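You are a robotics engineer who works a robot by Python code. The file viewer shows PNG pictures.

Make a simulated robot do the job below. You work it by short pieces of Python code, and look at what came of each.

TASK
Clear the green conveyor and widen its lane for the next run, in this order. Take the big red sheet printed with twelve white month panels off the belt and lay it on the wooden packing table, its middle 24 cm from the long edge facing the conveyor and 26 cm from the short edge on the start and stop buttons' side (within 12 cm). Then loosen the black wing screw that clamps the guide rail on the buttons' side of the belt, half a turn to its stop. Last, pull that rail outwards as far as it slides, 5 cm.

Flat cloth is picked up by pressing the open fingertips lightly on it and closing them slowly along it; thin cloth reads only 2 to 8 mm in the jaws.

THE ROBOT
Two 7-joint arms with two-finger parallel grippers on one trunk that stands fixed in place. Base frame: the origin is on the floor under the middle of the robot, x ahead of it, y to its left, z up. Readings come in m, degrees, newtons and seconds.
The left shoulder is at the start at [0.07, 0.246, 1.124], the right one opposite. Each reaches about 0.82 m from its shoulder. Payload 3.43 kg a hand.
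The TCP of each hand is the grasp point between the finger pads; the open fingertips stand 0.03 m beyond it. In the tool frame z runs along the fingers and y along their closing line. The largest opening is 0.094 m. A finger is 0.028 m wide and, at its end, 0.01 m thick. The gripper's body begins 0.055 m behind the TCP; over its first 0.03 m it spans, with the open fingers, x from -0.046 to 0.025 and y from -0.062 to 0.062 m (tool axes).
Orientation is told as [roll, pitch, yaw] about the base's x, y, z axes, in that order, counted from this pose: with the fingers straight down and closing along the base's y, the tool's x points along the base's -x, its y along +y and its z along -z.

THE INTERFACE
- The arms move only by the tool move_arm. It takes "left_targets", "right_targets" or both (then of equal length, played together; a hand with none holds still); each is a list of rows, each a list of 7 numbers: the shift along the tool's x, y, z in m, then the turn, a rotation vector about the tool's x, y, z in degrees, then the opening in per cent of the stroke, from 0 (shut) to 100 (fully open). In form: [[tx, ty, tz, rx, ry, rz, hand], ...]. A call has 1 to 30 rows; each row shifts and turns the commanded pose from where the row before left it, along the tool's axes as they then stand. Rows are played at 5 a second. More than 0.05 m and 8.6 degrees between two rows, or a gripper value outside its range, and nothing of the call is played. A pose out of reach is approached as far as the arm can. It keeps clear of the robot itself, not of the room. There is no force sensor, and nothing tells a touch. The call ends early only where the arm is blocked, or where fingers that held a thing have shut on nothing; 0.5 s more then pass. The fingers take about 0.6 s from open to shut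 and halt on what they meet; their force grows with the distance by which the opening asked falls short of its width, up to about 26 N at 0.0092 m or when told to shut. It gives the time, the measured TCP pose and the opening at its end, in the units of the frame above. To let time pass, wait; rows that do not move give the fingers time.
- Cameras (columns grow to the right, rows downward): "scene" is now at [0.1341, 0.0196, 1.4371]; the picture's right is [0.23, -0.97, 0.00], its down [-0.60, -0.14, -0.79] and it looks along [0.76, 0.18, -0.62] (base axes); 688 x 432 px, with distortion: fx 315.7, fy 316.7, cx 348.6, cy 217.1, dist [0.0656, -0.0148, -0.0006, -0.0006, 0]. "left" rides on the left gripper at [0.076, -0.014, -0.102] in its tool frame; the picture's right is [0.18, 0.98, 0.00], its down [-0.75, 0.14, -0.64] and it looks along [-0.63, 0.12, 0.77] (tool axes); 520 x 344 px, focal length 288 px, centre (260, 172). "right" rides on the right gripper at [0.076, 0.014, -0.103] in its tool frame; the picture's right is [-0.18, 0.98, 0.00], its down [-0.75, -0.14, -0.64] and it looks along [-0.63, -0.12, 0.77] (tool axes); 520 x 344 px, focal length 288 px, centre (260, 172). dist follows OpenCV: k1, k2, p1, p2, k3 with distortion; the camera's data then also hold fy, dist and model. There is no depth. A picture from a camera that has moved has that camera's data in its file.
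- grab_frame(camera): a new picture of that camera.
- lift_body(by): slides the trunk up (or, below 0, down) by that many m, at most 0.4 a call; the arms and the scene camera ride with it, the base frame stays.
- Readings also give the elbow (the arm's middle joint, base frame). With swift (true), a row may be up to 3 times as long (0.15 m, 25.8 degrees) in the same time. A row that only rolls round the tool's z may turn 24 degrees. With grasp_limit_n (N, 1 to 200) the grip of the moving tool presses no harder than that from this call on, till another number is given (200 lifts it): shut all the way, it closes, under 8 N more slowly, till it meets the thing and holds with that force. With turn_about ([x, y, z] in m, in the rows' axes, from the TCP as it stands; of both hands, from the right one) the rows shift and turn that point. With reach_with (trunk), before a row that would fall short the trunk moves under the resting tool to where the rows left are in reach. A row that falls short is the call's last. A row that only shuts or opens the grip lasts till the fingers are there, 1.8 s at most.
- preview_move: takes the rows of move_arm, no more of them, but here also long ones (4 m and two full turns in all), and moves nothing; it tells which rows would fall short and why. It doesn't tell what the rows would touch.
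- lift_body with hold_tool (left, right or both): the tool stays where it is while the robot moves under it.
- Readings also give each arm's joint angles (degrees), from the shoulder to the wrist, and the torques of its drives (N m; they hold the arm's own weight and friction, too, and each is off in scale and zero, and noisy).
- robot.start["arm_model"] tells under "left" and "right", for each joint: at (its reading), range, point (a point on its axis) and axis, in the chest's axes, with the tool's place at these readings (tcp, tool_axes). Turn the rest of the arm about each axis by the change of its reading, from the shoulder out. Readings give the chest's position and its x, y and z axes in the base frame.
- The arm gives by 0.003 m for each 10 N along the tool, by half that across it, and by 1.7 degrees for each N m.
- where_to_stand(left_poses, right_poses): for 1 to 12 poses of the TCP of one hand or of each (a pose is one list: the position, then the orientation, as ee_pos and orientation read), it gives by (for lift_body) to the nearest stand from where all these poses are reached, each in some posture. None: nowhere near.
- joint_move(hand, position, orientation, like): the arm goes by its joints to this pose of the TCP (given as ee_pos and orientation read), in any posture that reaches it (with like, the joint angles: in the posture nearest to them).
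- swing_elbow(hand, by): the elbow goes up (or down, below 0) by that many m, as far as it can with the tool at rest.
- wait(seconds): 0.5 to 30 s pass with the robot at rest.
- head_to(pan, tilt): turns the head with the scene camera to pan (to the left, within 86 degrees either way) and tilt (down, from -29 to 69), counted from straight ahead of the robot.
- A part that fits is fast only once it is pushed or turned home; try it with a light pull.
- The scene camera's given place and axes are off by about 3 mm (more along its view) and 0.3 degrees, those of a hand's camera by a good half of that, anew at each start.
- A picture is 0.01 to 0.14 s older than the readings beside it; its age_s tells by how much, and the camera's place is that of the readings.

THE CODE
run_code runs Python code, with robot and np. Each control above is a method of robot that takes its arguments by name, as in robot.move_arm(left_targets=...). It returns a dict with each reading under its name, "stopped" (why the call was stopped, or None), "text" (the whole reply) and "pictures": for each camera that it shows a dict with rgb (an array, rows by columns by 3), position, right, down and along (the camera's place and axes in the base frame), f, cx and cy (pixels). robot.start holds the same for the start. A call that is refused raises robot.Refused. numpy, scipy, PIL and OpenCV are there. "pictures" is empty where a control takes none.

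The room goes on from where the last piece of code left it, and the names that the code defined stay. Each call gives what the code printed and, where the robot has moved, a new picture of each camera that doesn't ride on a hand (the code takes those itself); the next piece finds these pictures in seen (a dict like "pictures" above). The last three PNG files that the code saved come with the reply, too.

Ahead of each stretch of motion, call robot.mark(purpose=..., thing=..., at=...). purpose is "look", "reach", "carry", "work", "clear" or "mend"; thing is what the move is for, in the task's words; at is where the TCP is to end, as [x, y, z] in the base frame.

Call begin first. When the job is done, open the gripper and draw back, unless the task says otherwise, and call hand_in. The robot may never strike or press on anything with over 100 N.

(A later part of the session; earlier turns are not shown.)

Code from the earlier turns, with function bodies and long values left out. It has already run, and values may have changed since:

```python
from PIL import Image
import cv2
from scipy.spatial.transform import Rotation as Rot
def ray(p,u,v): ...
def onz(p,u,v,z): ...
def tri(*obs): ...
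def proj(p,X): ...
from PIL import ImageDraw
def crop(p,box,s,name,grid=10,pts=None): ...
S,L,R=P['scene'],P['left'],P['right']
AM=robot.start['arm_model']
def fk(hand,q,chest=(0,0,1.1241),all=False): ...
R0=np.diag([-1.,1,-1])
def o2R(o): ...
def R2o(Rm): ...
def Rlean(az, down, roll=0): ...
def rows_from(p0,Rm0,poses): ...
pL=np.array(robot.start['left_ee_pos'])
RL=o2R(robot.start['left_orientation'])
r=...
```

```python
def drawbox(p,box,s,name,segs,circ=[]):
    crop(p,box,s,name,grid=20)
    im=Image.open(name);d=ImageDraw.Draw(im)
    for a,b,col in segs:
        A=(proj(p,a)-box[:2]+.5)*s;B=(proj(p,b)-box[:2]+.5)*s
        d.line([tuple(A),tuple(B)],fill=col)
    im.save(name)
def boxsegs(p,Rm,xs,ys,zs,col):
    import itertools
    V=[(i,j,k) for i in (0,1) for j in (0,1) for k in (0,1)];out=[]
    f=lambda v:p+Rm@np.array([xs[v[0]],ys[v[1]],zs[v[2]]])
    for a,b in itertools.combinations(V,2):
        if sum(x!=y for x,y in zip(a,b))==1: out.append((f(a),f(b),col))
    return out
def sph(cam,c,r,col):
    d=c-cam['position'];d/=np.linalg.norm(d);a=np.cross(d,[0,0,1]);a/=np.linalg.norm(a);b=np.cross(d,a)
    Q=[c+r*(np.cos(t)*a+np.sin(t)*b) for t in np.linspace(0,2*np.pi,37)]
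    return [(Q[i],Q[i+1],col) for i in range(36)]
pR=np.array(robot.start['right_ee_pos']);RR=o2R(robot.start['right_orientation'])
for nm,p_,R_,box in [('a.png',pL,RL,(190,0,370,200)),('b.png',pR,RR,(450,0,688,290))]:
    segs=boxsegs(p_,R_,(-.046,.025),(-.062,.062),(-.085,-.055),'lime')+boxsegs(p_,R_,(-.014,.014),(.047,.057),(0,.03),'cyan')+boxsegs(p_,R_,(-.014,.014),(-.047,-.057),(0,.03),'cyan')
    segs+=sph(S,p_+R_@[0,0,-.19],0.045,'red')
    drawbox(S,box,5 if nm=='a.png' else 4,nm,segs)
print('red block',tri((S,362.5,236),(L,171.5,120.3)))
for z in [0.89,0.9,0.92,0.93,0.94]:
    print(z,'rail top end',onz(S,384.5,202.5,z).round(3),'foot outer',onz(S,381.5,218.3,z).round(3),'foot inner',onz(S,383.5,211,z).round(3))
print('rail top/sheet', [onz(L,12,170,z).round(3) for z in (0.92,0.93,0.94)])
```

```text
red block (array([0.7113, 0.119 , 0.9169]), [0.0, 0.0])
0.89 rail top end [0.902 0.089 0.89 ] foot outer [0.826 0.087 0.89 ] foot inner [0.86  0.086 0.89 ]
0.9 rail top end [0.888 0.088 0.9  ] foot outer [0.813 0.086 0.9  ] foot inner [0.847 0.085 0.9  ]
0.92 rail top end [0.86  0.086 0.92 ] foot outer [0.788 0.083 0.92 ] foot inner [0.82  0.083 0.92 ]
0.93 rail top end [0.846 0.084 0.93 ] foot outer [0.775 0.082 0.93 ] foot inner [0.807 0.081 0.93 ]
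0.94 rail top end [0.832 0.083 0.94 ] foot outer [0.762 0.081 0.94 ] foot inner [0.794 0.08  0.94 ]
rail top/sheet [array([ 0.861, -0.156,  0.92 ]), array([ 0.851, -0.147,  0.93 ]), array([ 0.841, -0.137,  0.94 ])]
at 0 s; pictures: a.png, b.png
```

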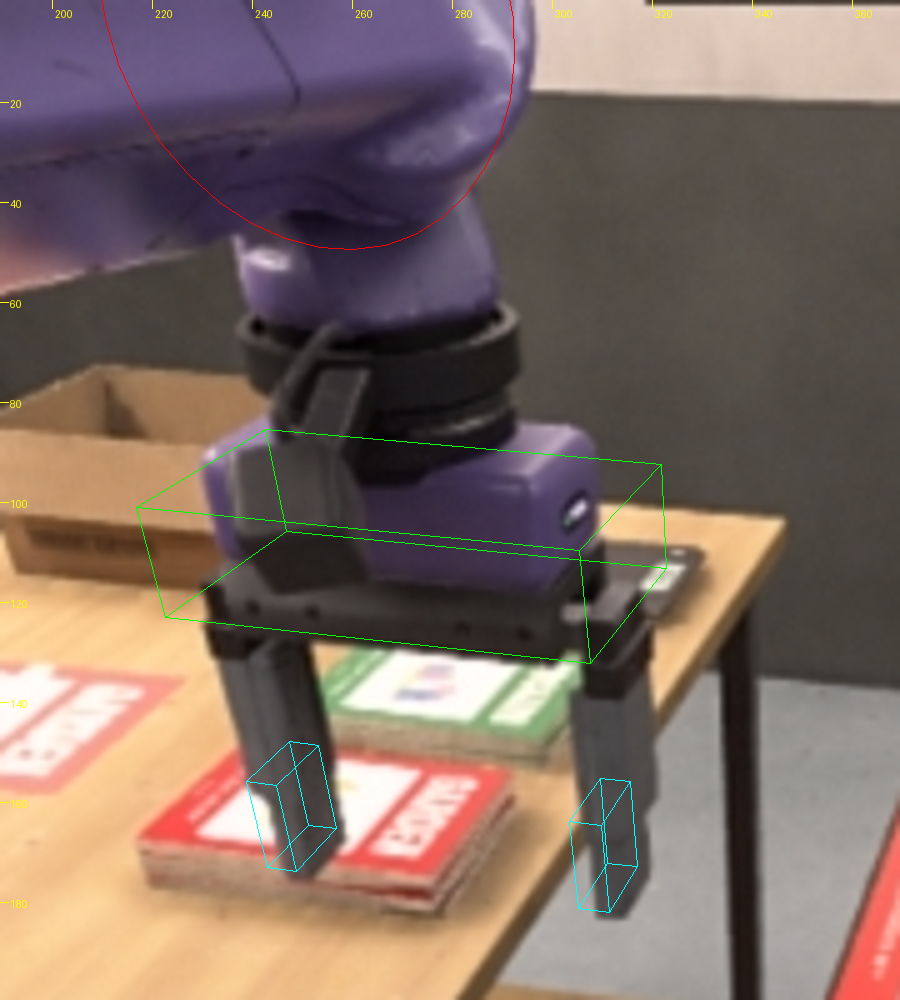

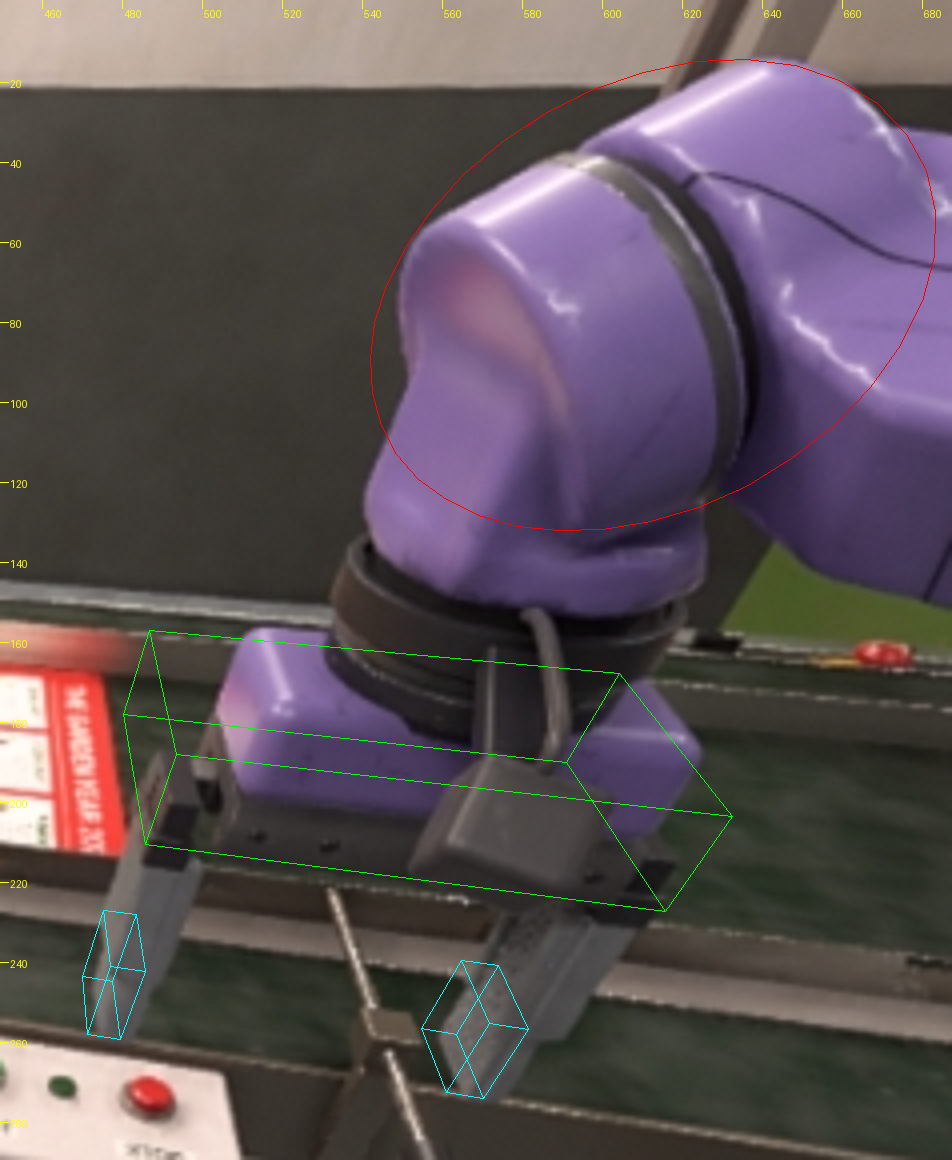

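```python
from scipy.optimize import least_squares
def ik(hand,p,Rm,q0,chest_z=1.1241,w=1e-5):
    rg=np.array(AM[hand]['range'])
    def f(q):
        pp,Rr=fk(hand,q,(0,0,chest_z))
        return np.r_[pp-p,0.2*Rot.from_matrix(Rr.T@Rm).as_rotvec(),w*(q-q0)]
    s=least_squares(f,np.clip(q0,rg[:,0]+1,rg[:,1]-1),bounds=(rg[:,0],rg[:,1]))
    return s.x,np.linalg.norm(s.fun[:6])
Rg=Rlean(-4,23,0)
pre=np.array([0.85,0.14,1.085])
sols=[]
for q5 in [-120,-60,0,60,120]:
  for q6 in [-30,30]:
    for q7 in [-120,0,120]:
        q,e=ik('left',pre,Rg,np.array([110,-5,10,28,q5,q6,q7],float))
        if e<1e-3 and not any(np.abs(q-s).max()<25 for s in sols): sols.append(q);print(q.round(1),round(e,5))
print(R2o(Rg))
```

```text
[ 106.4    4.1   44.8   34.3  -82.1  -24.6 -125.4] 1e-05
[ 110.6  -16.   -21.1   34.2 -148.7   14.   -13.1] 1e-05
[110.4 -16.6 -22.9  34.3  42.1 -14.3 172. ] 6e-05
[ 107.8  -20.7  -38.    34.2 -121.1   18.   -26.8] 1e-05
[ 110.8   -2.8   19.7   34.3  -51.9  -16.7 -134.6] 1e-05
[ 111.8   -7.9    4.3   34.3  -22.2  -13.3 -150.6] 0.0
[104.4   5.8  52.8  34.2  77.1  27.2  41.2] 2e-05
[ 111.6  -12.6  -10.1   34.2   13.   -12.6 -172. ] 0.0
[111.6  -6.   10.1  34.2 138.2  14.3  29.3] 0.0
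[110.   -1.   25.8  34.2 109.9  18.5  39.8] 2e-05
[  0.  67. 176.]
at 0 s; pictures: none, as the robot has not moved
```

```python
ST={}
def upd(r):
    for k,v in r.items():
        if k not in('pictures','text'): ST[k]=v
    return r
upd(robot.start)
def show(r,h='left'):
    upd(r);print('t',r['time'],'stopped',r['stopped'],'pos',r[h+'_ee_pos'],'ori',r[h+'_orientation'],'grip',r[h+'_grip_width'],'\n q',r[h+'_joint angles'],'tau',r[h+'_joint torques'],'elbow',r[h+'_elbow'],'chest',r['chest position'])
def grab(c,name=None,s=2):
    p=robot.grab_frame(camera=c)['pictures'][c]
    if name:
        im=Image.fromarray(p['rgb']); im.resize((im.width*s,im.height*s),Image.LANCZOS).save(name)
    return p
robot.mark(purpose='reach',thing='big red sheet',at=[0.862,0.138,0.915])
pre=[0.845,0.14,1.105]
r=robot.joint_move(hand='left',position=pre,orientation=R2o(Rg).tolist(),like=[107,6,53,35,77,29,41])
show(r)
L1=grab('left','a.png');S1=grab('scene');R1=grab('right','b.png')
crop(S1,(250,60,450,260),6,'c.png',grid=20)
```

```text
t 3.3 stopped None pos [0.8452, 0.1401, 1.1037] ori [-0.2, 67.0, 175.9] grip 0.0939 
 q [107.3, 7.4, 53.3, 37.5, 76.5, 29.0, 41.0] tau [24.99, -1.42, 5.47, -6.24, -0.19, -0.25, -0.06] elbow [0.3507, 0.2592, 1.193] chest [0.0, -0.0005, 1.1241]
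at 3 s; pictures: scene, a.png, b.png, c.png
```

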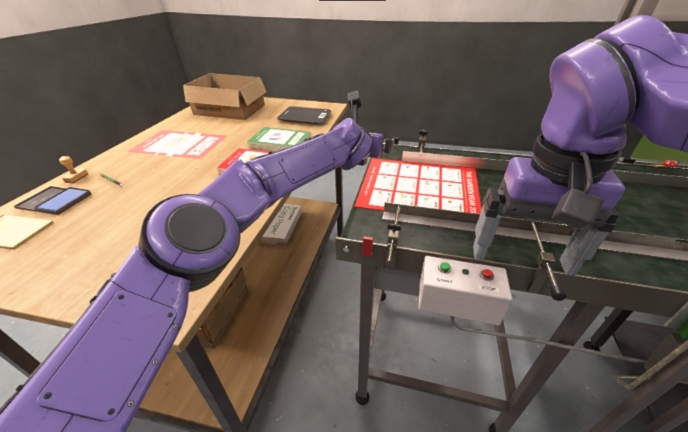

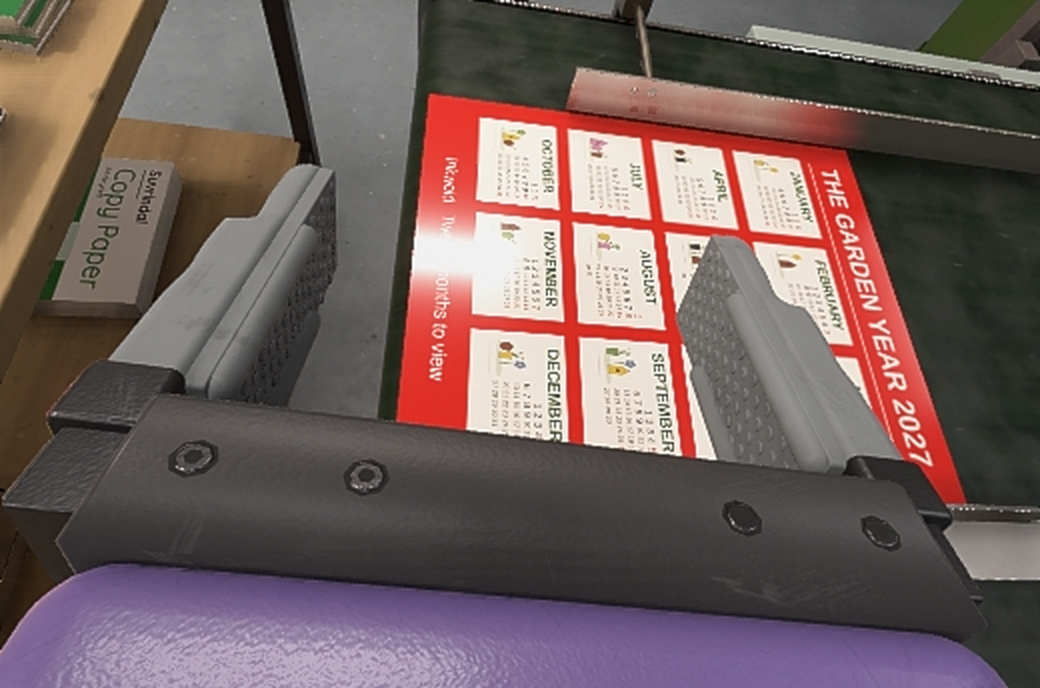

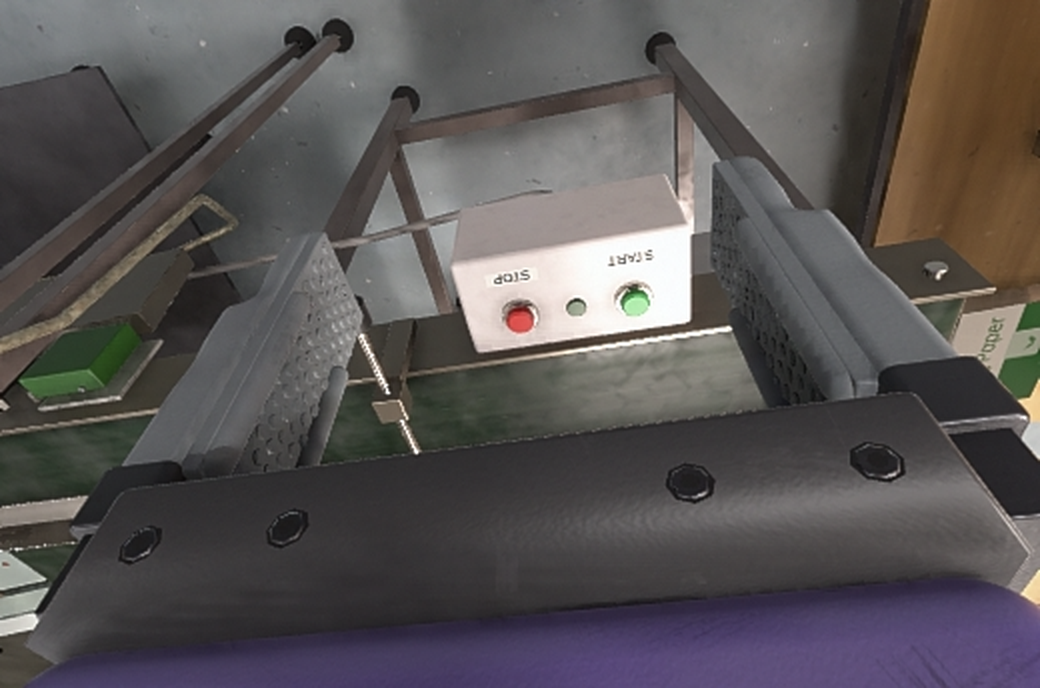

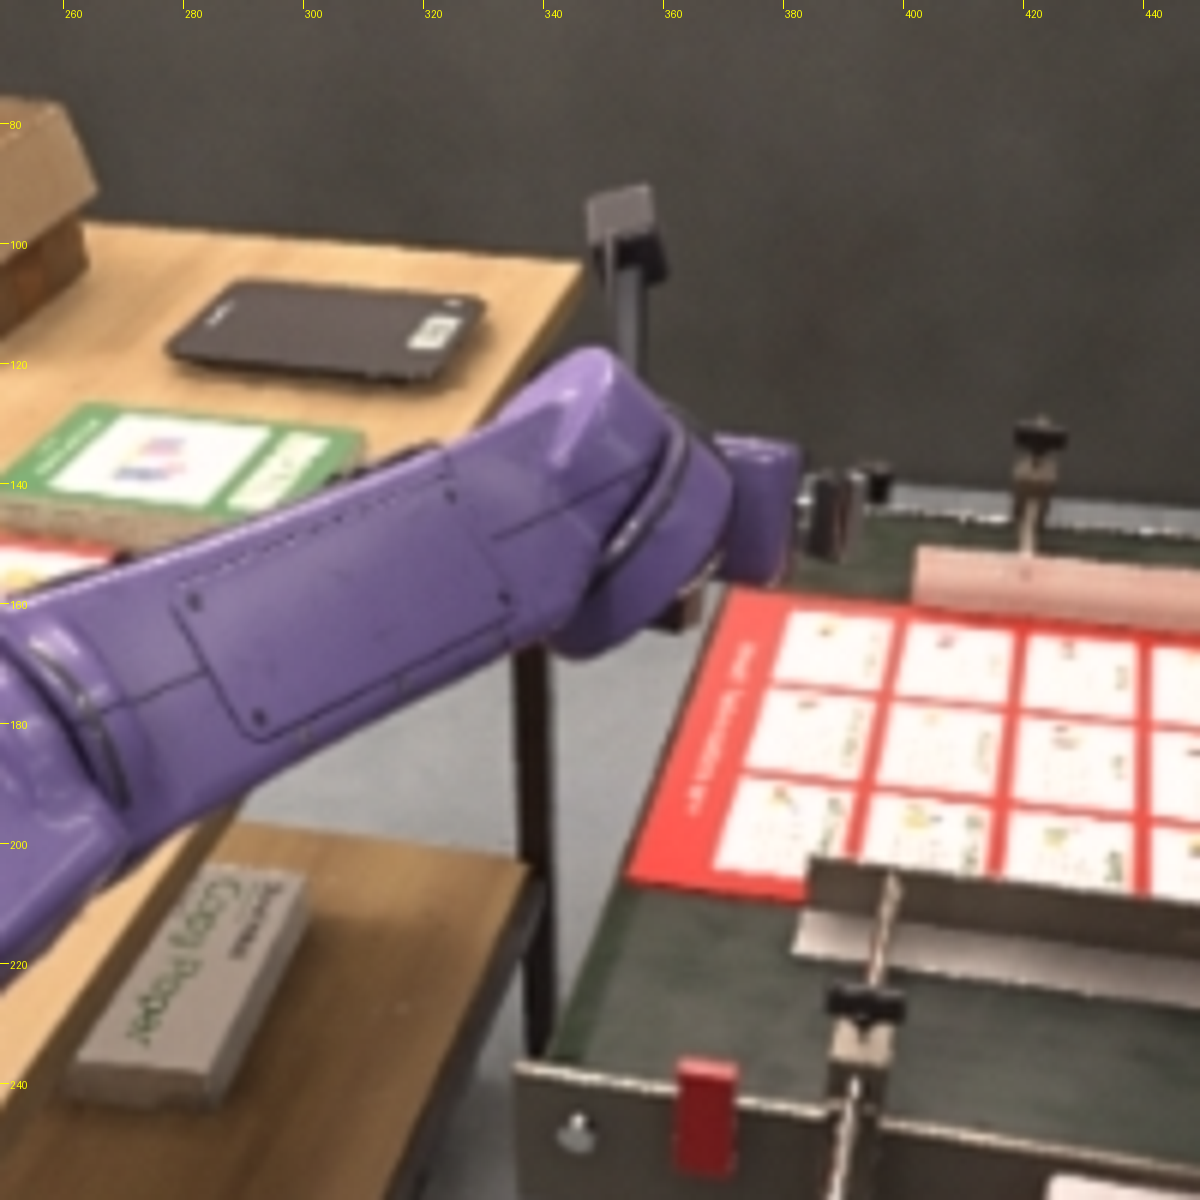

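```python
r=robot.lift_body(by=-0.134);show(r);show(r,'right')
L2=grab('left','a.png');S2=grab('scene');R2=grab('right','b.png')
crop(S2,(280,80,480,260),6,'c.png',grid=10)
```

```text
t 5.7 stopped None pos [0.8466, 0.1396, 0.9719] ori [-0.2, 66.9, 175.9] grip 0.0939 
 q [107.0, 7.3, 54.4, 37.0, 76.1, 29.6, 40.0] tau [24.15, -0.91, 5.6, -6.31, -0.21, -0.35, -0.05] elbow [0.353, 0.2584, 1.0598] chest [-0.0003, -0.0001, 0.9888]
t 5.7 stopped None pos [0.4719, -0.1278, 1.0312] ori [0.1, -0.1, 0.0] grip 0.0938 
 q [147.4, 27.7, 54.2, 91.6, 103.8, 107.8, -167.4] tau [16.11, 0.28, 3.77, -4.96, -0.02, -0.03, 0.17] elbow [0.2268, -0.3574, 1.2043] chest [-0.0003, -0.0001, 0.9888]
at 6 s; pictures: scene, a.png, b.png, c.png
```

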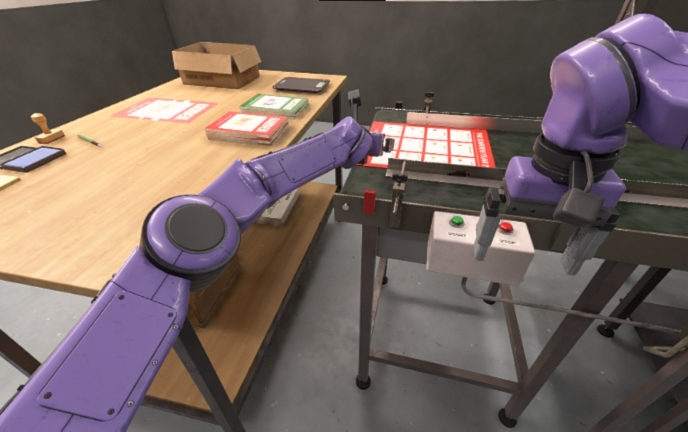

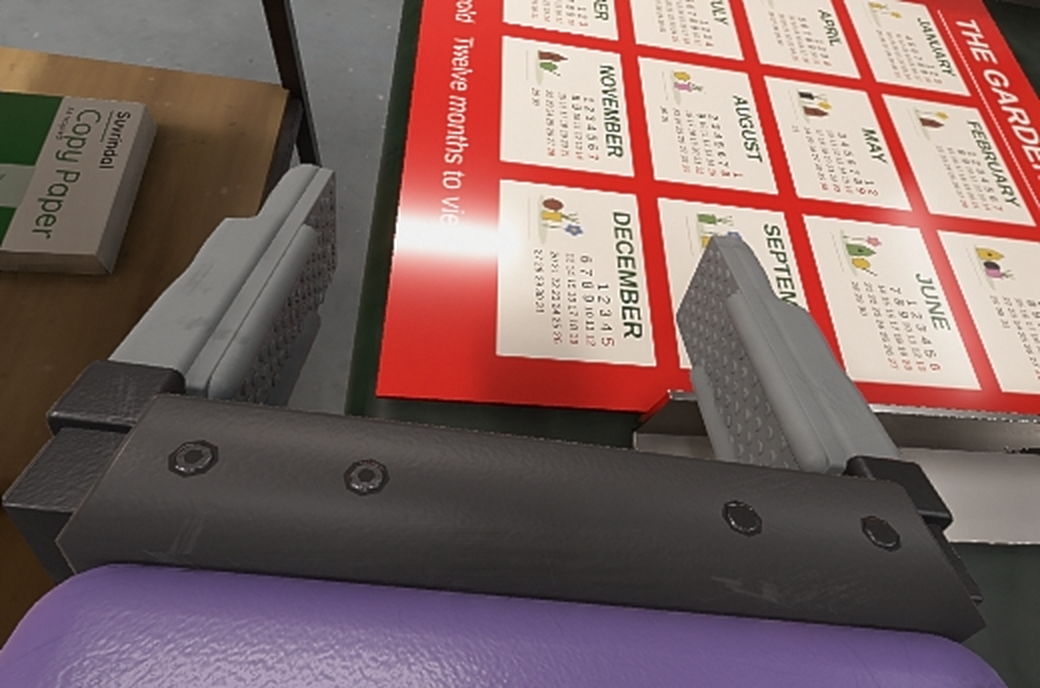

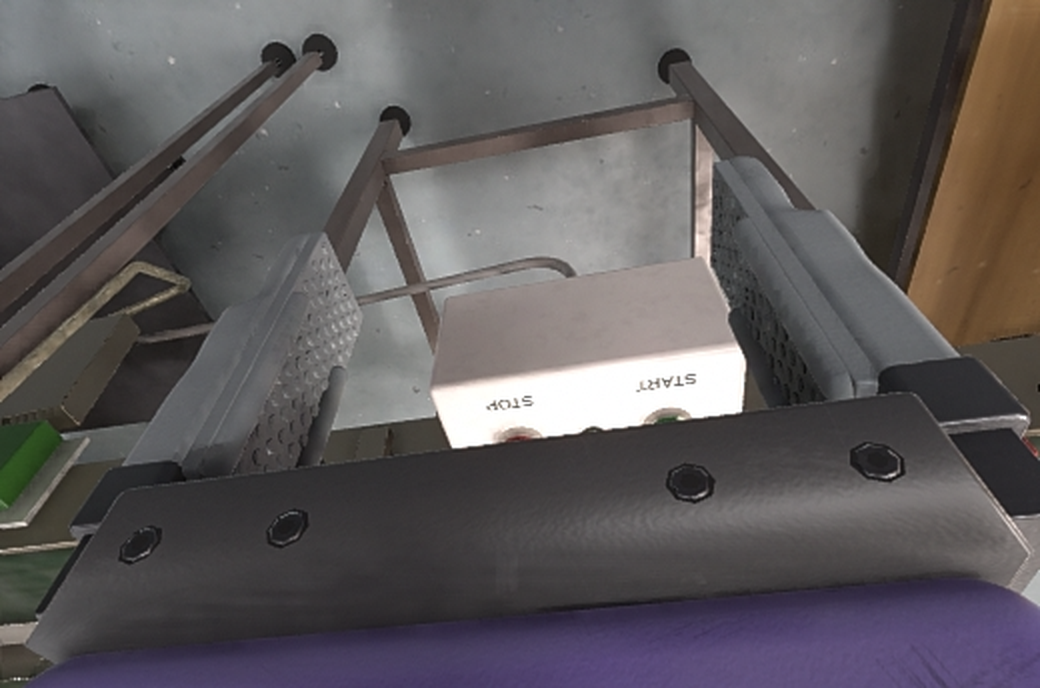

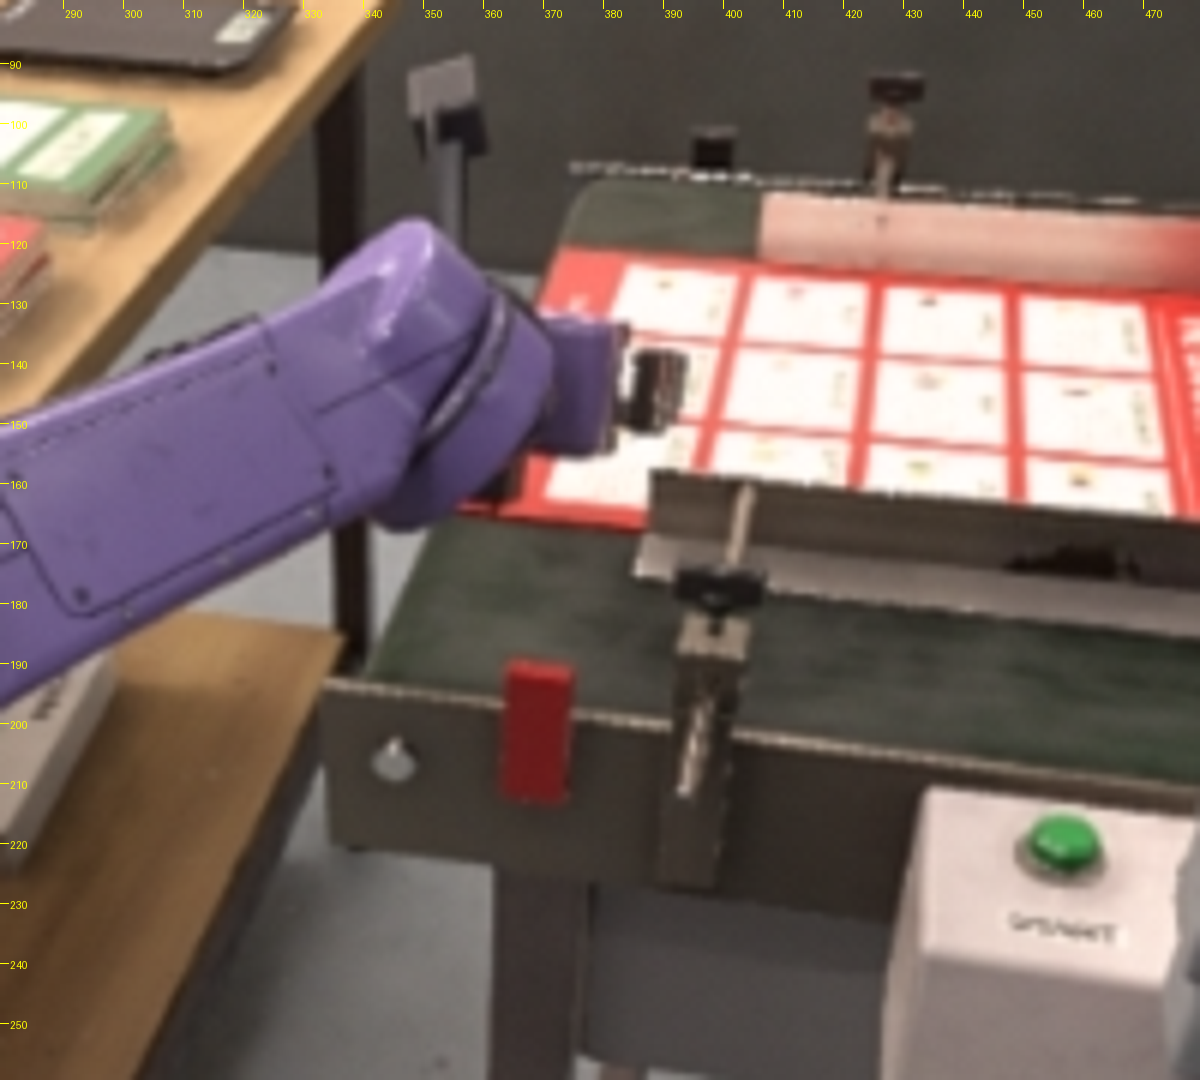

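```python
L0,S0,Rr0=L,S,R
def sub(p,u,v,w=3):
    g=p['rgb'][:,:,1].astype(np.float32)
    c=cv2.cornerSubPix(g,np.array([[[u,v]]],np.float32),(w,w),(-1,-1),(3,40,0.01))[0,0]
    return (float(c[0]),float(c[1])) if np.hypot(c[0]-u,c[1]-v)<2 else (u,v)
h=lambda x,y:((x-.5)/2,(y-.5)/2)
V={'L0':L0,'L1':L1,'L2':L2,'S0':S0,'S2':S2,'R0':Rr0,'R2':R2}
F={
'corner':{'L0':sub(L0,204.3,184.7),'L2':sub(L2,*h(376,395)),'S0':(353.8,205.7)},
'dec_nl':{'L0':sub(L0,183.3,188.7),'L2':sub(L2,*h(496,355)),'S0':(368,204),'S2':(369.8,162.3)},
'dec_nr':{'L2':sub(L2,*h(656,367))},
'dec_fl':{'L1':sub(L1,*h(471,328)),'L2':sub(L2,*h(500,180)),'S0':(372.6,189)},
'dec_fr':{'L1':sub(L1,*h(563,336)),'L2':sub(L2,*h(637,196))},
'nov_nl':{'L1':sub(L1,*h(472,313)),'L2':sub(L2,*h(501,161))},
'nov_nr':{'L1':sub(L1,*h(562,321)),'L2':sub(L2,*h(635,177))},
'nov_fl':{'L1':sub(L1,*h(476,211)),'L2':sub(L2,*h(503,36))},
'nov_fr':{'L1':sub(L1,*h(559,221)),'L2':sub(L2,*h(620,54))},
'aug_nr':{'L1':sub(L1,*h(663,329)),'L2':sub(L2,*h(778,194))},
'aug_fr':{'L1':sub(L1,*h(651,231)),'L2':sub(L2,*h(746,73))},
'feb_nr':{'L1':sub(L1,*h(852,345)),'L2':sub(L2,*h(1034,226)),'S0':(462.5,197.3)},
'far_l':{'L1':sub(L1,*h(429,94)),'S0':(371.3,157.3),'S2':(373,120.7)},
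'far_r':{'L1':h(848,152),'S0':(475,168)},
'oct_fl':{'L1':sub(L1,*h(480,117)),'S0':(381.3,161),'S2':(383.7,123.5)},
'railtop':{'L2':h(669,391),'S0':(384.5,202.5),'S2':(387.7,157.5)},
'green':{'S0':(444.5,265.2),'L0':(33.5,69),'R0':(317.5,152.3),'S2':(456.7,219)},
'framec':{'S0':(335.3,237.3),'L0':(220.5,122.8),'R0':(497,145),'S2':(333.7,193.2)},
'framelow':{'S0':(335.8,259),'L0':(225.3,100.3),'S2':(334,219.5),'R0':h(941,238)},
'rodend':{'S0':(388.5,260.5),'L0':(114,64.5),'S2':(393.3,211.5)},
'foot':{'S0':(362,398),'L0':(222,8),'R0':h(660,47),'R2':h(674,64),'S2':(363,382)},
'k1':{'S0':(224.25,266.5),'L0':(391.1,61.7)},'k2':{'S0':(217.5,220),'L0':(407.5,155.9)},'k3':{'S0':(195,223.8),'L0':(441.1,147.7)},'k4':{'S0':(156.5,205),'L0':(498.3,180.9)},'k5':{'S0':(194.3,234.8),'L0':(442.1,126.1)},
'wing':{'S0':(393.8,226.5),'S2':(399.3,177.3)},
'wingL':{'S0':(387.5,226),'S2':(392,177)},'wingR':{'S0':(400.2,227),'S2':(406.8,177.7)},
'blk1':{'S0':(387.7,236.3),'S2':(392.2,188.5)},'blk2':{'S0':(398,237.3),'S2':(404,189.3)},
'redtop':{'S0':(362.5,236),'L0':(171.5,120.3),'S2':(363.5,189.2)},
}
F={k:v for k,v in F.items() if len(v)>1}
def corr(p,e):
    A=np.c_[p['right'],p['down'],p['along']];A2=A@Rot.from_rotvec(e[3:]).as_matrix()
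    q=dict(p);q['position']=p['position']+A@e[:3];q['right'],q['down'],q['along']=A2.T
    return q
def BA(F,V):
    names=list(F);X0=np.concatenate([tri(*[(V[v],*uv) for v,uv in F[n].items()])[0] for n in names])
    vn=list(V)
    def f(x):
        E={'L':x[:6],'S':x[6:12],'R':x[12:18]};Ev=x[18:18+6*len(vn)].reshape(-1,6);X=x[18+6*len(vn):].reshape(-1,3)
        C={v:corr(V[v],E[v[0]]+Ev[i]) for i,v in enumerate(vn)}
        res=[(proj(C[v],X[i])-uv)/0.5 for i,n in enumerate(names) for v,uv in F[n].items()]
        sg=np.array([.002,.002,.004,.004,.004,.004])
        return np.r_[np.concatenate(res),E['L']/(sg*.6),E['S']/sg,E['R']/(sg*.6),(Ev/[.0004,.0004,.0004,.001,.001,.001]).ravel()]
    s=least_squares(f,np.r_[np.zeros(18+6*len(vn)),X0],loss='soft_l1',x_scale=1e-3)
    x=s.x;cov=np.sqrt(np.diag(np.linalg.inv(s.jac.T@s.jac)))[18+6*len(vn):].reshape(-1,3)
    X=x[18+6*len(vn):].reshape(-1,3)
    print('rms',np.sqrt(np.mean(s.fun**2)))
    for n,a,b in zip(names,X,cov): print(n,a.round(4),b.round(4))
    return {'L':x[:6],'S':x[6:12],'R':x[12:18]},dict(zip(names,X))
E,XP=BA(F,V)
print({k:(v[:3].round(4),np.degrees(v[3:]).round(2)) for k,v in E.items()})
crop(L2,(170,150,400,260),6,'a.png')
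```

```text
rms 0.3444765002422182
corner [0.8498 0.1758 0.9047] [0.0018 0.0006 0.003 ]
dec_nl [0.8687 0.1372 0.9035] [0.0019 0.0007 0.0028]
dec_fl [0.9482 0.1376 0.9042] [0.0025 0.0007 0.0031]
dec_fr [0.9466 0.0803 0.9067] [0.0026 0.0012 0.0034]
nov_nl [0.9571 0.1379 0.9061] [0.0028 0.0007 0.0034]
nov_nr [0.9563 0.0802 0.9073] [0.0027 0.0012 0.0033]
nov_fl [1.0376 0.1379 0.9051] [0.0033 0.0008 0.0031]
nov_fr [1.0377 0.0797 0.9051] [0.0033 0.0012 0.0031]
aug_nr [0.9574 0.0123 0.9065] [0.0026 0.0019 0.0032]
aug_fr [1.038  0.0123 0.9056] [0.0037 0.0021 0.0033]
feb_nr [ 0.9595 -0.1252  0.9051] [0.0022 0.0022 0.0026]
far_l [1.1433 0.1769 0.9067] [0.0059 0.001  0.0046]
far_r [ 1.1455 -0.1736  0.9054] [0.004  0.0028 0.0033]
oct_fl [1.1241 0.1387 0.9075] [0.005  0.001  0.0041]
railtop [0.8461 0.0887 0.9341] [0.0016 0.001  0.0026]
green [ 0.6705 -0.0753  0.9054] [0.0019 0.0012 0.0028]
framec [0.7089 0.1928 0.9035] [0.0021 0.0008 0.003 ]
framelow [0.706  0.1933 0.8288] [0.0022 0.0009 0.0034]
rodend [0.6306 0.0491 0.9327] [0.0018 0.0009 0.0029]
foot [0.7218 0.1068 0.0129] [0.004  0.0021 0.0122]
k1 [0.5727 0.4273 0.8839] [0.0021 0.0026 0.0048]
k2 [0.7263 0.5377 0.8843] [0.005  0.0054 0.0069]
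k3 [0.6984 0.5883 0.8838] [0.0044 0.0058 0.0066]
k4 [0.75   0.7461 0.8843] [0.0058 0.0089 0.0074]
k5 [0.6569 0.5628 0.8849] [0.0036 0.0051 0.0062]
wing [0.718  0.0496 0.9583] [0.009  0.0012 0.0065]
wingL [0.718  0.0647 0.957 ] [0.009  0.0012 0.0066]
wingR [0.719  0.0343 0.9587] [0.009  0.0012 0.0065]
blk1 [0.7023 0.0608 0.9388] [0.009  0.0012 0.007 ]
blk2 [0.7032 0.0364 0.9397] [0.0089 0.0011 0.0069]
redtop [0.7033 0.1215 0.9278] [0.0024 0.0009 0.0031]
{'L': (array([-0.0004, -0.0001, -0.0013]), array([ 0.07,  0.04, -0.04])), 'S': (array([-0.0002, -0.0021, -0.0011]), array([ 0.04, -0.26,  0.17])), 'R': (array([-0.0002, -0.0007,  0.0027]), array([ 0.07, -0.03, -0.02]))}
at 6 s; pictures: a.png
```

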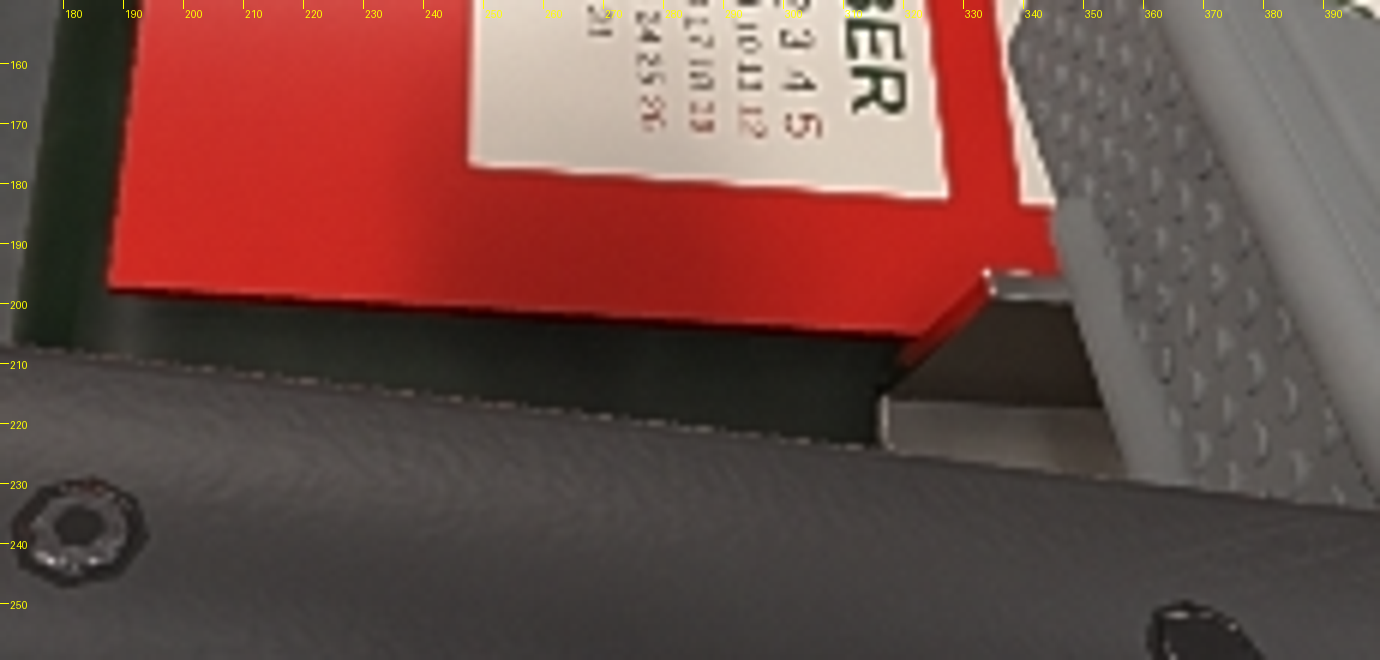

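```python
def cur(hd='left'): return np.array(ST[hd+'_ee_pos'],float),o2R(ST[hd+'_orientation'])
p,Rm=cur()
g=ST['left_grip_width']/2
tips=[p+Rm@np.array([sx*.014,sy*g,.03]) for sy in(-1,1) for sx in (1,-1)]
print([proj(L2,t).round(1) for t in tips]);print([proj(corr(L2,E['L']),t).round(1) for t in tips])
crop(corr(L2,E['L']),(120,60,400,200),5,'a.png',pts=tips)
from scipy.spatial.transform import Slerp
def seg(a,b,n=None,v=0.03,w=7.0,ease=False):
    (p0,Ra,g0),(p1,Rb,g1)=a,b;p0=np.array(p0,float);p1=np.array(p1,float)
    ang=np.degrees(Rot.from_matrix(Ra.T@Rb).magnitude())
    if n is None: n=max(1,int(np.ceil(max(np.linalg.norm(p1-p0)/v,ang/w))))
    sl=Slerp([0,1],Rot.from_matrix([Ra,Rb]));out=[]
    for i in range(1,n+1):
        s=i/n
        if ease: s=0.5*s+0.5*(3*s*s-2*s**3)
        s=min(s,1.0)
        out.append((p0+(p1-p0)*s,sl(s).as_matrix(),g0+(g1-g0)*s))
    return out
Rg=Rlean(-3,24,0)
for x in [0.858,0.86,0.862,0.864,0.868]:
    poses=seg((p,Rm,100),((x,0.137,0.929),Rg,58),n=4)
    print(x,robot.preview_move(left_targets=rows_from(p,Rm,poses))['text'], ik('left',np.array([x,0.137,0.929]),Rg,np.array(ST['left_joint angles']),ST['chest position'][2]))
print(Rg@[-.014,0,.03])
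```

```text
[array([169.2,  81.1]), array([170. , 130.4]), array([353.7, 113.2]), array([334.9, 155.7])]
[array([170.7,  82.4]), array([171.3, 131.1]), array([353.4, 114.2]), array([334.8, 156.4])]
0.858 every row is in reach (array([98.34568711,  1.23739318, 57.5588053 , 23.24923092, 80.35280914,
       28.49147426, 31.96140058]), np.float64(6.217805556705528e-06))
0.86 every row is in reach (array([96.87004448, -0.36121804, 59.58134393, 19.22610768, 82.35074555,
       28.82475511, 27.34436861]), np.float64(1.2493053596817851e-05))
0.862 every row is in reach (array([94.37609848, -3.75708164, 63.19564526, 11.39129489, 86.21690124,
       29.41875849, 18.63377806]), np.float64(0.0003301499698510342))
0.864 every row is in reach (array([94.26826396, -3.92601783, 62.69620566, 11.00099231, 87.11086935,
       29.07459155, 18.34608172]), np.float64(0.0021465179809885796))
0.868 left hand would fall short: row 4 (row 4: the arm is stretched; short by 0.009 m and 0.0 degrees; no clear posture reaches the last pose from here; with reach_with the robot looks for a place from which the rows are in reach) (array([94.21994718, -3.90802494, 61.84398853, 10.95584604, 88.04445795,
       28.38678057, 18.56664258]), np.float64(0.005796685769216606))
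[ 0.0216823  -0.00113632 -0.02499174]
at 6 s; pictures: scene, a.png
```

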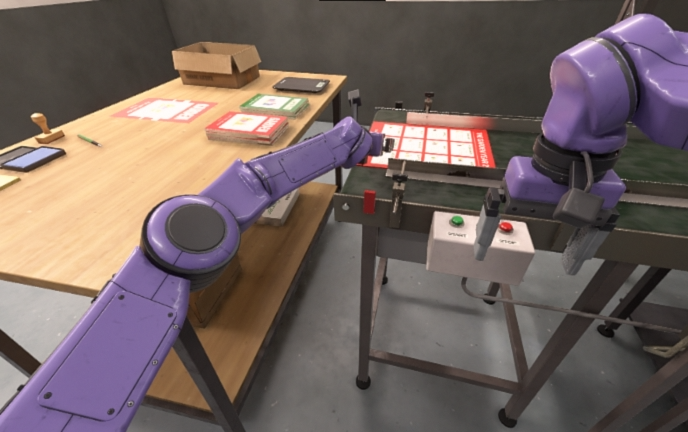

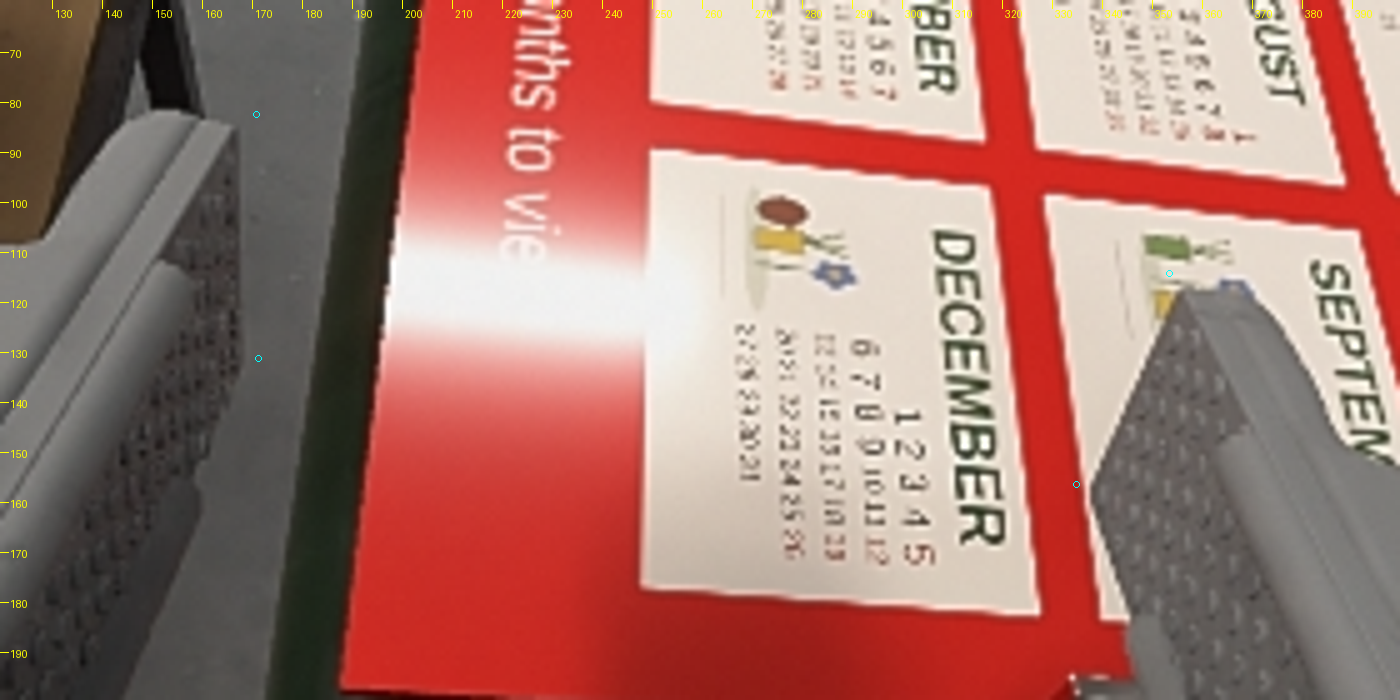

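```python
CMD={}
def mv(hd,poses,start=None,**kw):
    p,Rm=start if start is not None else (CMD[hd] if hd in CMD else cur(hd))
    r=robot.move_arm(**{hd+'_targets':rows_from(p,Rm,poses)},**kw)
    show(r,hd);CMD[hd]=(np.array(poses[-1][0],float),poses[-1][1])
    pp,RR_=cur(hd)
    print(' err mm',((pp-CMD[hd][0])*1000).round(1),'rot deg',Rot.from_matrix(RR_@CMD[hd][1].T).as_rotvec(degrees=True).round(2))
    if r['stopped']: print(r['text']); CMD.pop(hd)
    return r
p,Rm=cur()
poses=seg((p,Rm,56),((0.857,0.137,0.9345),Rg,56),n=6,ease=True)
r=mv('left',poses)
print(r['text'])
L3=grab('left','a.png');S3=grab('scene')
crop(S3,(300,100,440,230),8,'c.png',grid=10)
```

```text
t 7.5 stopped None pos [0.8568, 0.1372, 0.9331] ori [0.4, 66.0, 177.2] grip 0.0525 
 q [99.8, 2.5, 56.6, 26.3, 79.3, 28.6, 34.4] tau [24.61, -1.25, 4.99, -6.29, -0.05, -0.27, -0.12] elbow [0.358, 0.2334, 1.0229] chest [-0.0002, -0.0002, 0.9888]
 err mm [-0.2  0.2 -1.4] rot deg [-0.16  0.01 -0.17]
time: 7.5
left_ee_pos: [0.8568, 0.1372, 0.9331]
left_orientation: [0.4, 66.0, 177.2]
left_grip_width: 0.0525
left_joint angles: [99.8, 2.5, 56.6, 26.3, 79.3, 28.6, 34.4]
left_joint torques: [24.61, -1.25, 4.99, -6.29, -0.05, -0.27, -0.12]
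left_elbow: [0.358, 0.2334, 1.0229]
right_ee_pos: [0.4719, -0.1279, 1.0307]
right_orientation: [0.1, 0.0, -0.1]
right_grip_width: 0.0938
right_joint angles: [147.3, 27.7, 54.2, 91.7, 103.8, 107.8, -167.4]
right_joint torques: [16.58, -0.42, 3.54, -5.18, -0.03, 0.06, 0.03]
right_elbow: [0.2238, -0.3566, 1.206]
left joints allow a turn about the tool's z of: [210.0, -140.0]
trunk travel left (down, up): [-0.57, 0.27]
chest position: [-0.0002, -0.0002, 0.9888]
chest axes: [[1.0, 0.0, -0.0002], [0.0, 1.0, 0.0001], [0.0002, -0.0001, 1.0]]
head pan, tilt: [13.1, 38.2]
at 8 s; pictures: scene, a.png, c.png
```

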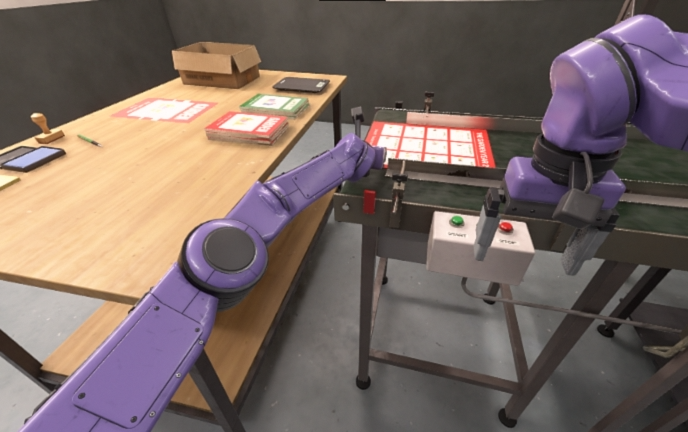

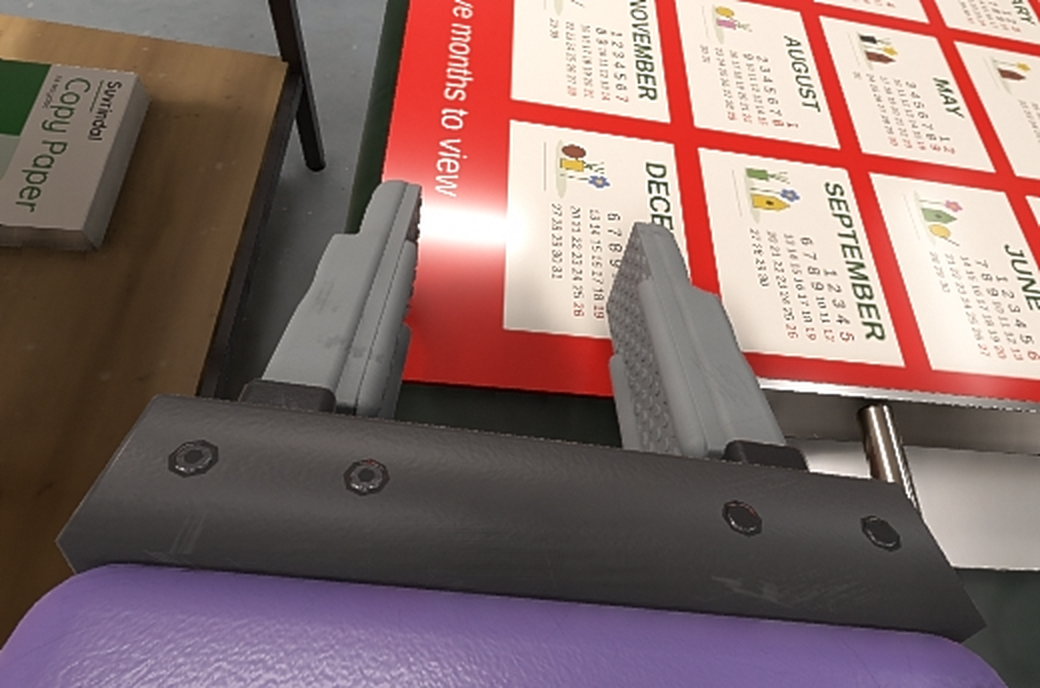

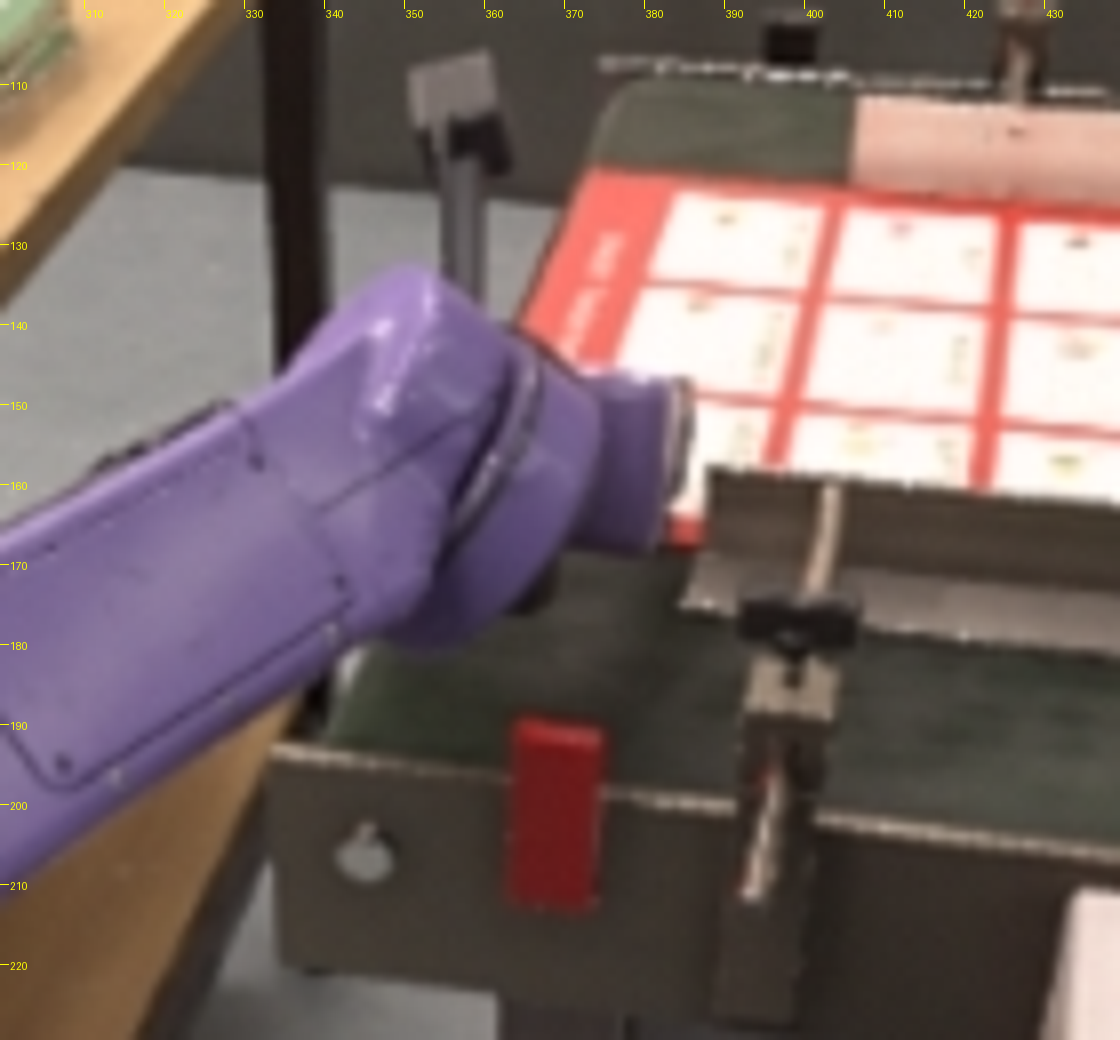

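```python
V['L3']=L3
for n,uv in {'dec_nl':(503,328),'dec_fl':(511,120),'dec_fr':(676,141),'nov_nl':(511,98),'nov_nr':(672,119),'aug_nr':(840,148)}.items():
    F[n]['L3']=sub(L3,*h(*uv))
F['sep_fl']={'L1':sub(L1,*h(579,337)),'L2':sub(L2,*h(657,198)),'L3':sub(L3,*h(699,147))}
F['jun_fl']={'L2':sub(L2,*h(803,214)),'L3':sub(L3,*h(869,171))}
E,XP=BA(F,V)
r=robot.grab_frame(camera='left');print(r['text'])
def jac(hd,q,off=np.zeros(3)):
    q=np.array(q,float);J=np.zeros((6,7));p0,Ra=fk(hd,q)
    for i in range(7):
        d=q.copy();d[i]+=0.01;p1,Rb=fk(hd,d)
        J[:3,i]=(p1+Rb@off-p0-Ra@off)/np.radians(.01);J[3:,i]=Rot.from_matrix(Rb@Ra.T).as_rotvec()/np.radians(.01)
    return J
print(jac('left',ST['left_joint angles'],np.array([-.014,0,.03])).round(3))
```

```text
rms 0.3857924474099243
corner [0.85   0.1758 0.9044] [0.0018 0.0006 0.003 ]
dec_nl [0.8691 0.1372 0.9033] [0.0018 0.0006 0.0027]
dec_fl [0.9484 0.1377 0.9041] [0.0024 0.0006 0.0027]
dec_fr [0.9458 0.0805 0.9081] [0.0024 0.0011 0.0028]
nov_nl [0.9585 0.1378 0.9044] [0.0025 0.0006 0.0028]
nov_nr [0.9579 0.0798 0.9053] [0.0025 0.0011 0.0028]
nov_fl [1.0385 0.138  0.9044] [0.0032 0.0008 0.003 ]
nov_fr [1.0387 0.0796 0.9043] [0.0032 0.0011 0.003 ]
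aug_nr [0.9592 0.0114 0.9045] [0.0024 0.0016 0.0027]
aug_fr [1.039  0.0121 0.9048] [0.0036 0.0021 0.0032]
feb_nr [ 0.9602 -0.1255  0.9044] [0.0021 0.0021 0.0025]
far_l [1.1444 0.177  0.9061] [0.0058 0.001  0.0046]
far_r [ 1.1463 -0.1738  0.905 ] [0.004  0.0027 0.0033]
oct_fl [1.125  0.1387 0.907 ] [0.0049 0.001  0.004 ]
railtop [0.8463 0.0888 0.9338] [0.0016 0.001  0.0025]
green [ 0.6707 -0.0753  0.9052] [0.0019 0.0012 0.0028]
framec [0.7091 0.1928 0.9033] [0.0021 0.0008 0.003 ]
framelow [0.7062 0.1933 0.8286] [0.0021 0.0009 0.0033]
rodend [0.6308 0.0491 0.9324] [0.0017 0.0009 0.0028]
foot [0.7216 0.1067 0.0133] [0.004  0.0021 0.0122]
k1 [0.573  0.4275 0.8836] [0.0021 0.0025 0.0047]
k2 [0.7266 0.5379 0.8839] [0.005  0.0053 0.0069]
k3 [0.6987 0.5885 0.8834] [0.0044 0.0058 0.0066]
k4 [0.7504 0.7464 0.8838] [0.0058 0.0089 0.0074]
k5 [0.6572 0.563  0.8845] [0.0036 0.005  0.0061]
wing [0.7182 0.0496 0.958 ] [0.009  0.0012 0.0065]
wingL [0.7183 0.0647 0.9568] [0.009  0.0012 0.0065]
wingR [0.7192 0.0343 0.9585] [0.009  0.0012 0.0065]
blk1 [0.7025 0.0608 0.9385] [0.009  0.0012 0.007 ]
blk2 [0.7034 0.0364 0.9394] [0.0089 0.0011 0.0069]
redtop [0.7035 0.1215 0.9276] [0.0024 0.0009 0.0031]
sep_fl [0.9478 0.0703 0.9051] [0.0024 0.0012 0.0028]
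jun_fl [ 9.517e-01 -4.000e-04  9.020e-01] [0.0044 0.004  0.0045]
taken
[[ 0.081  0.109 -0.015 -0.145 -0.033 -0.068 -0.001]
 [-0.     0.782 -0.217 -0.415 -0.08   0.104 -0.014]
 [ 0.808  0.019  0.144 -0.297 -0.054 -0.14   0.   ]
 [-0.    -0.17  -0.984  0.119 -0.94  -0.217 -0.911]
 [-1.    -0.    -0.044  0.55   0.33   0.729  0.051]
 [ 0.     0.985 -0.17  -0.827  0.085  0.649  0.408]]
at 8 s; pictures: none, as the robot has not moved
```

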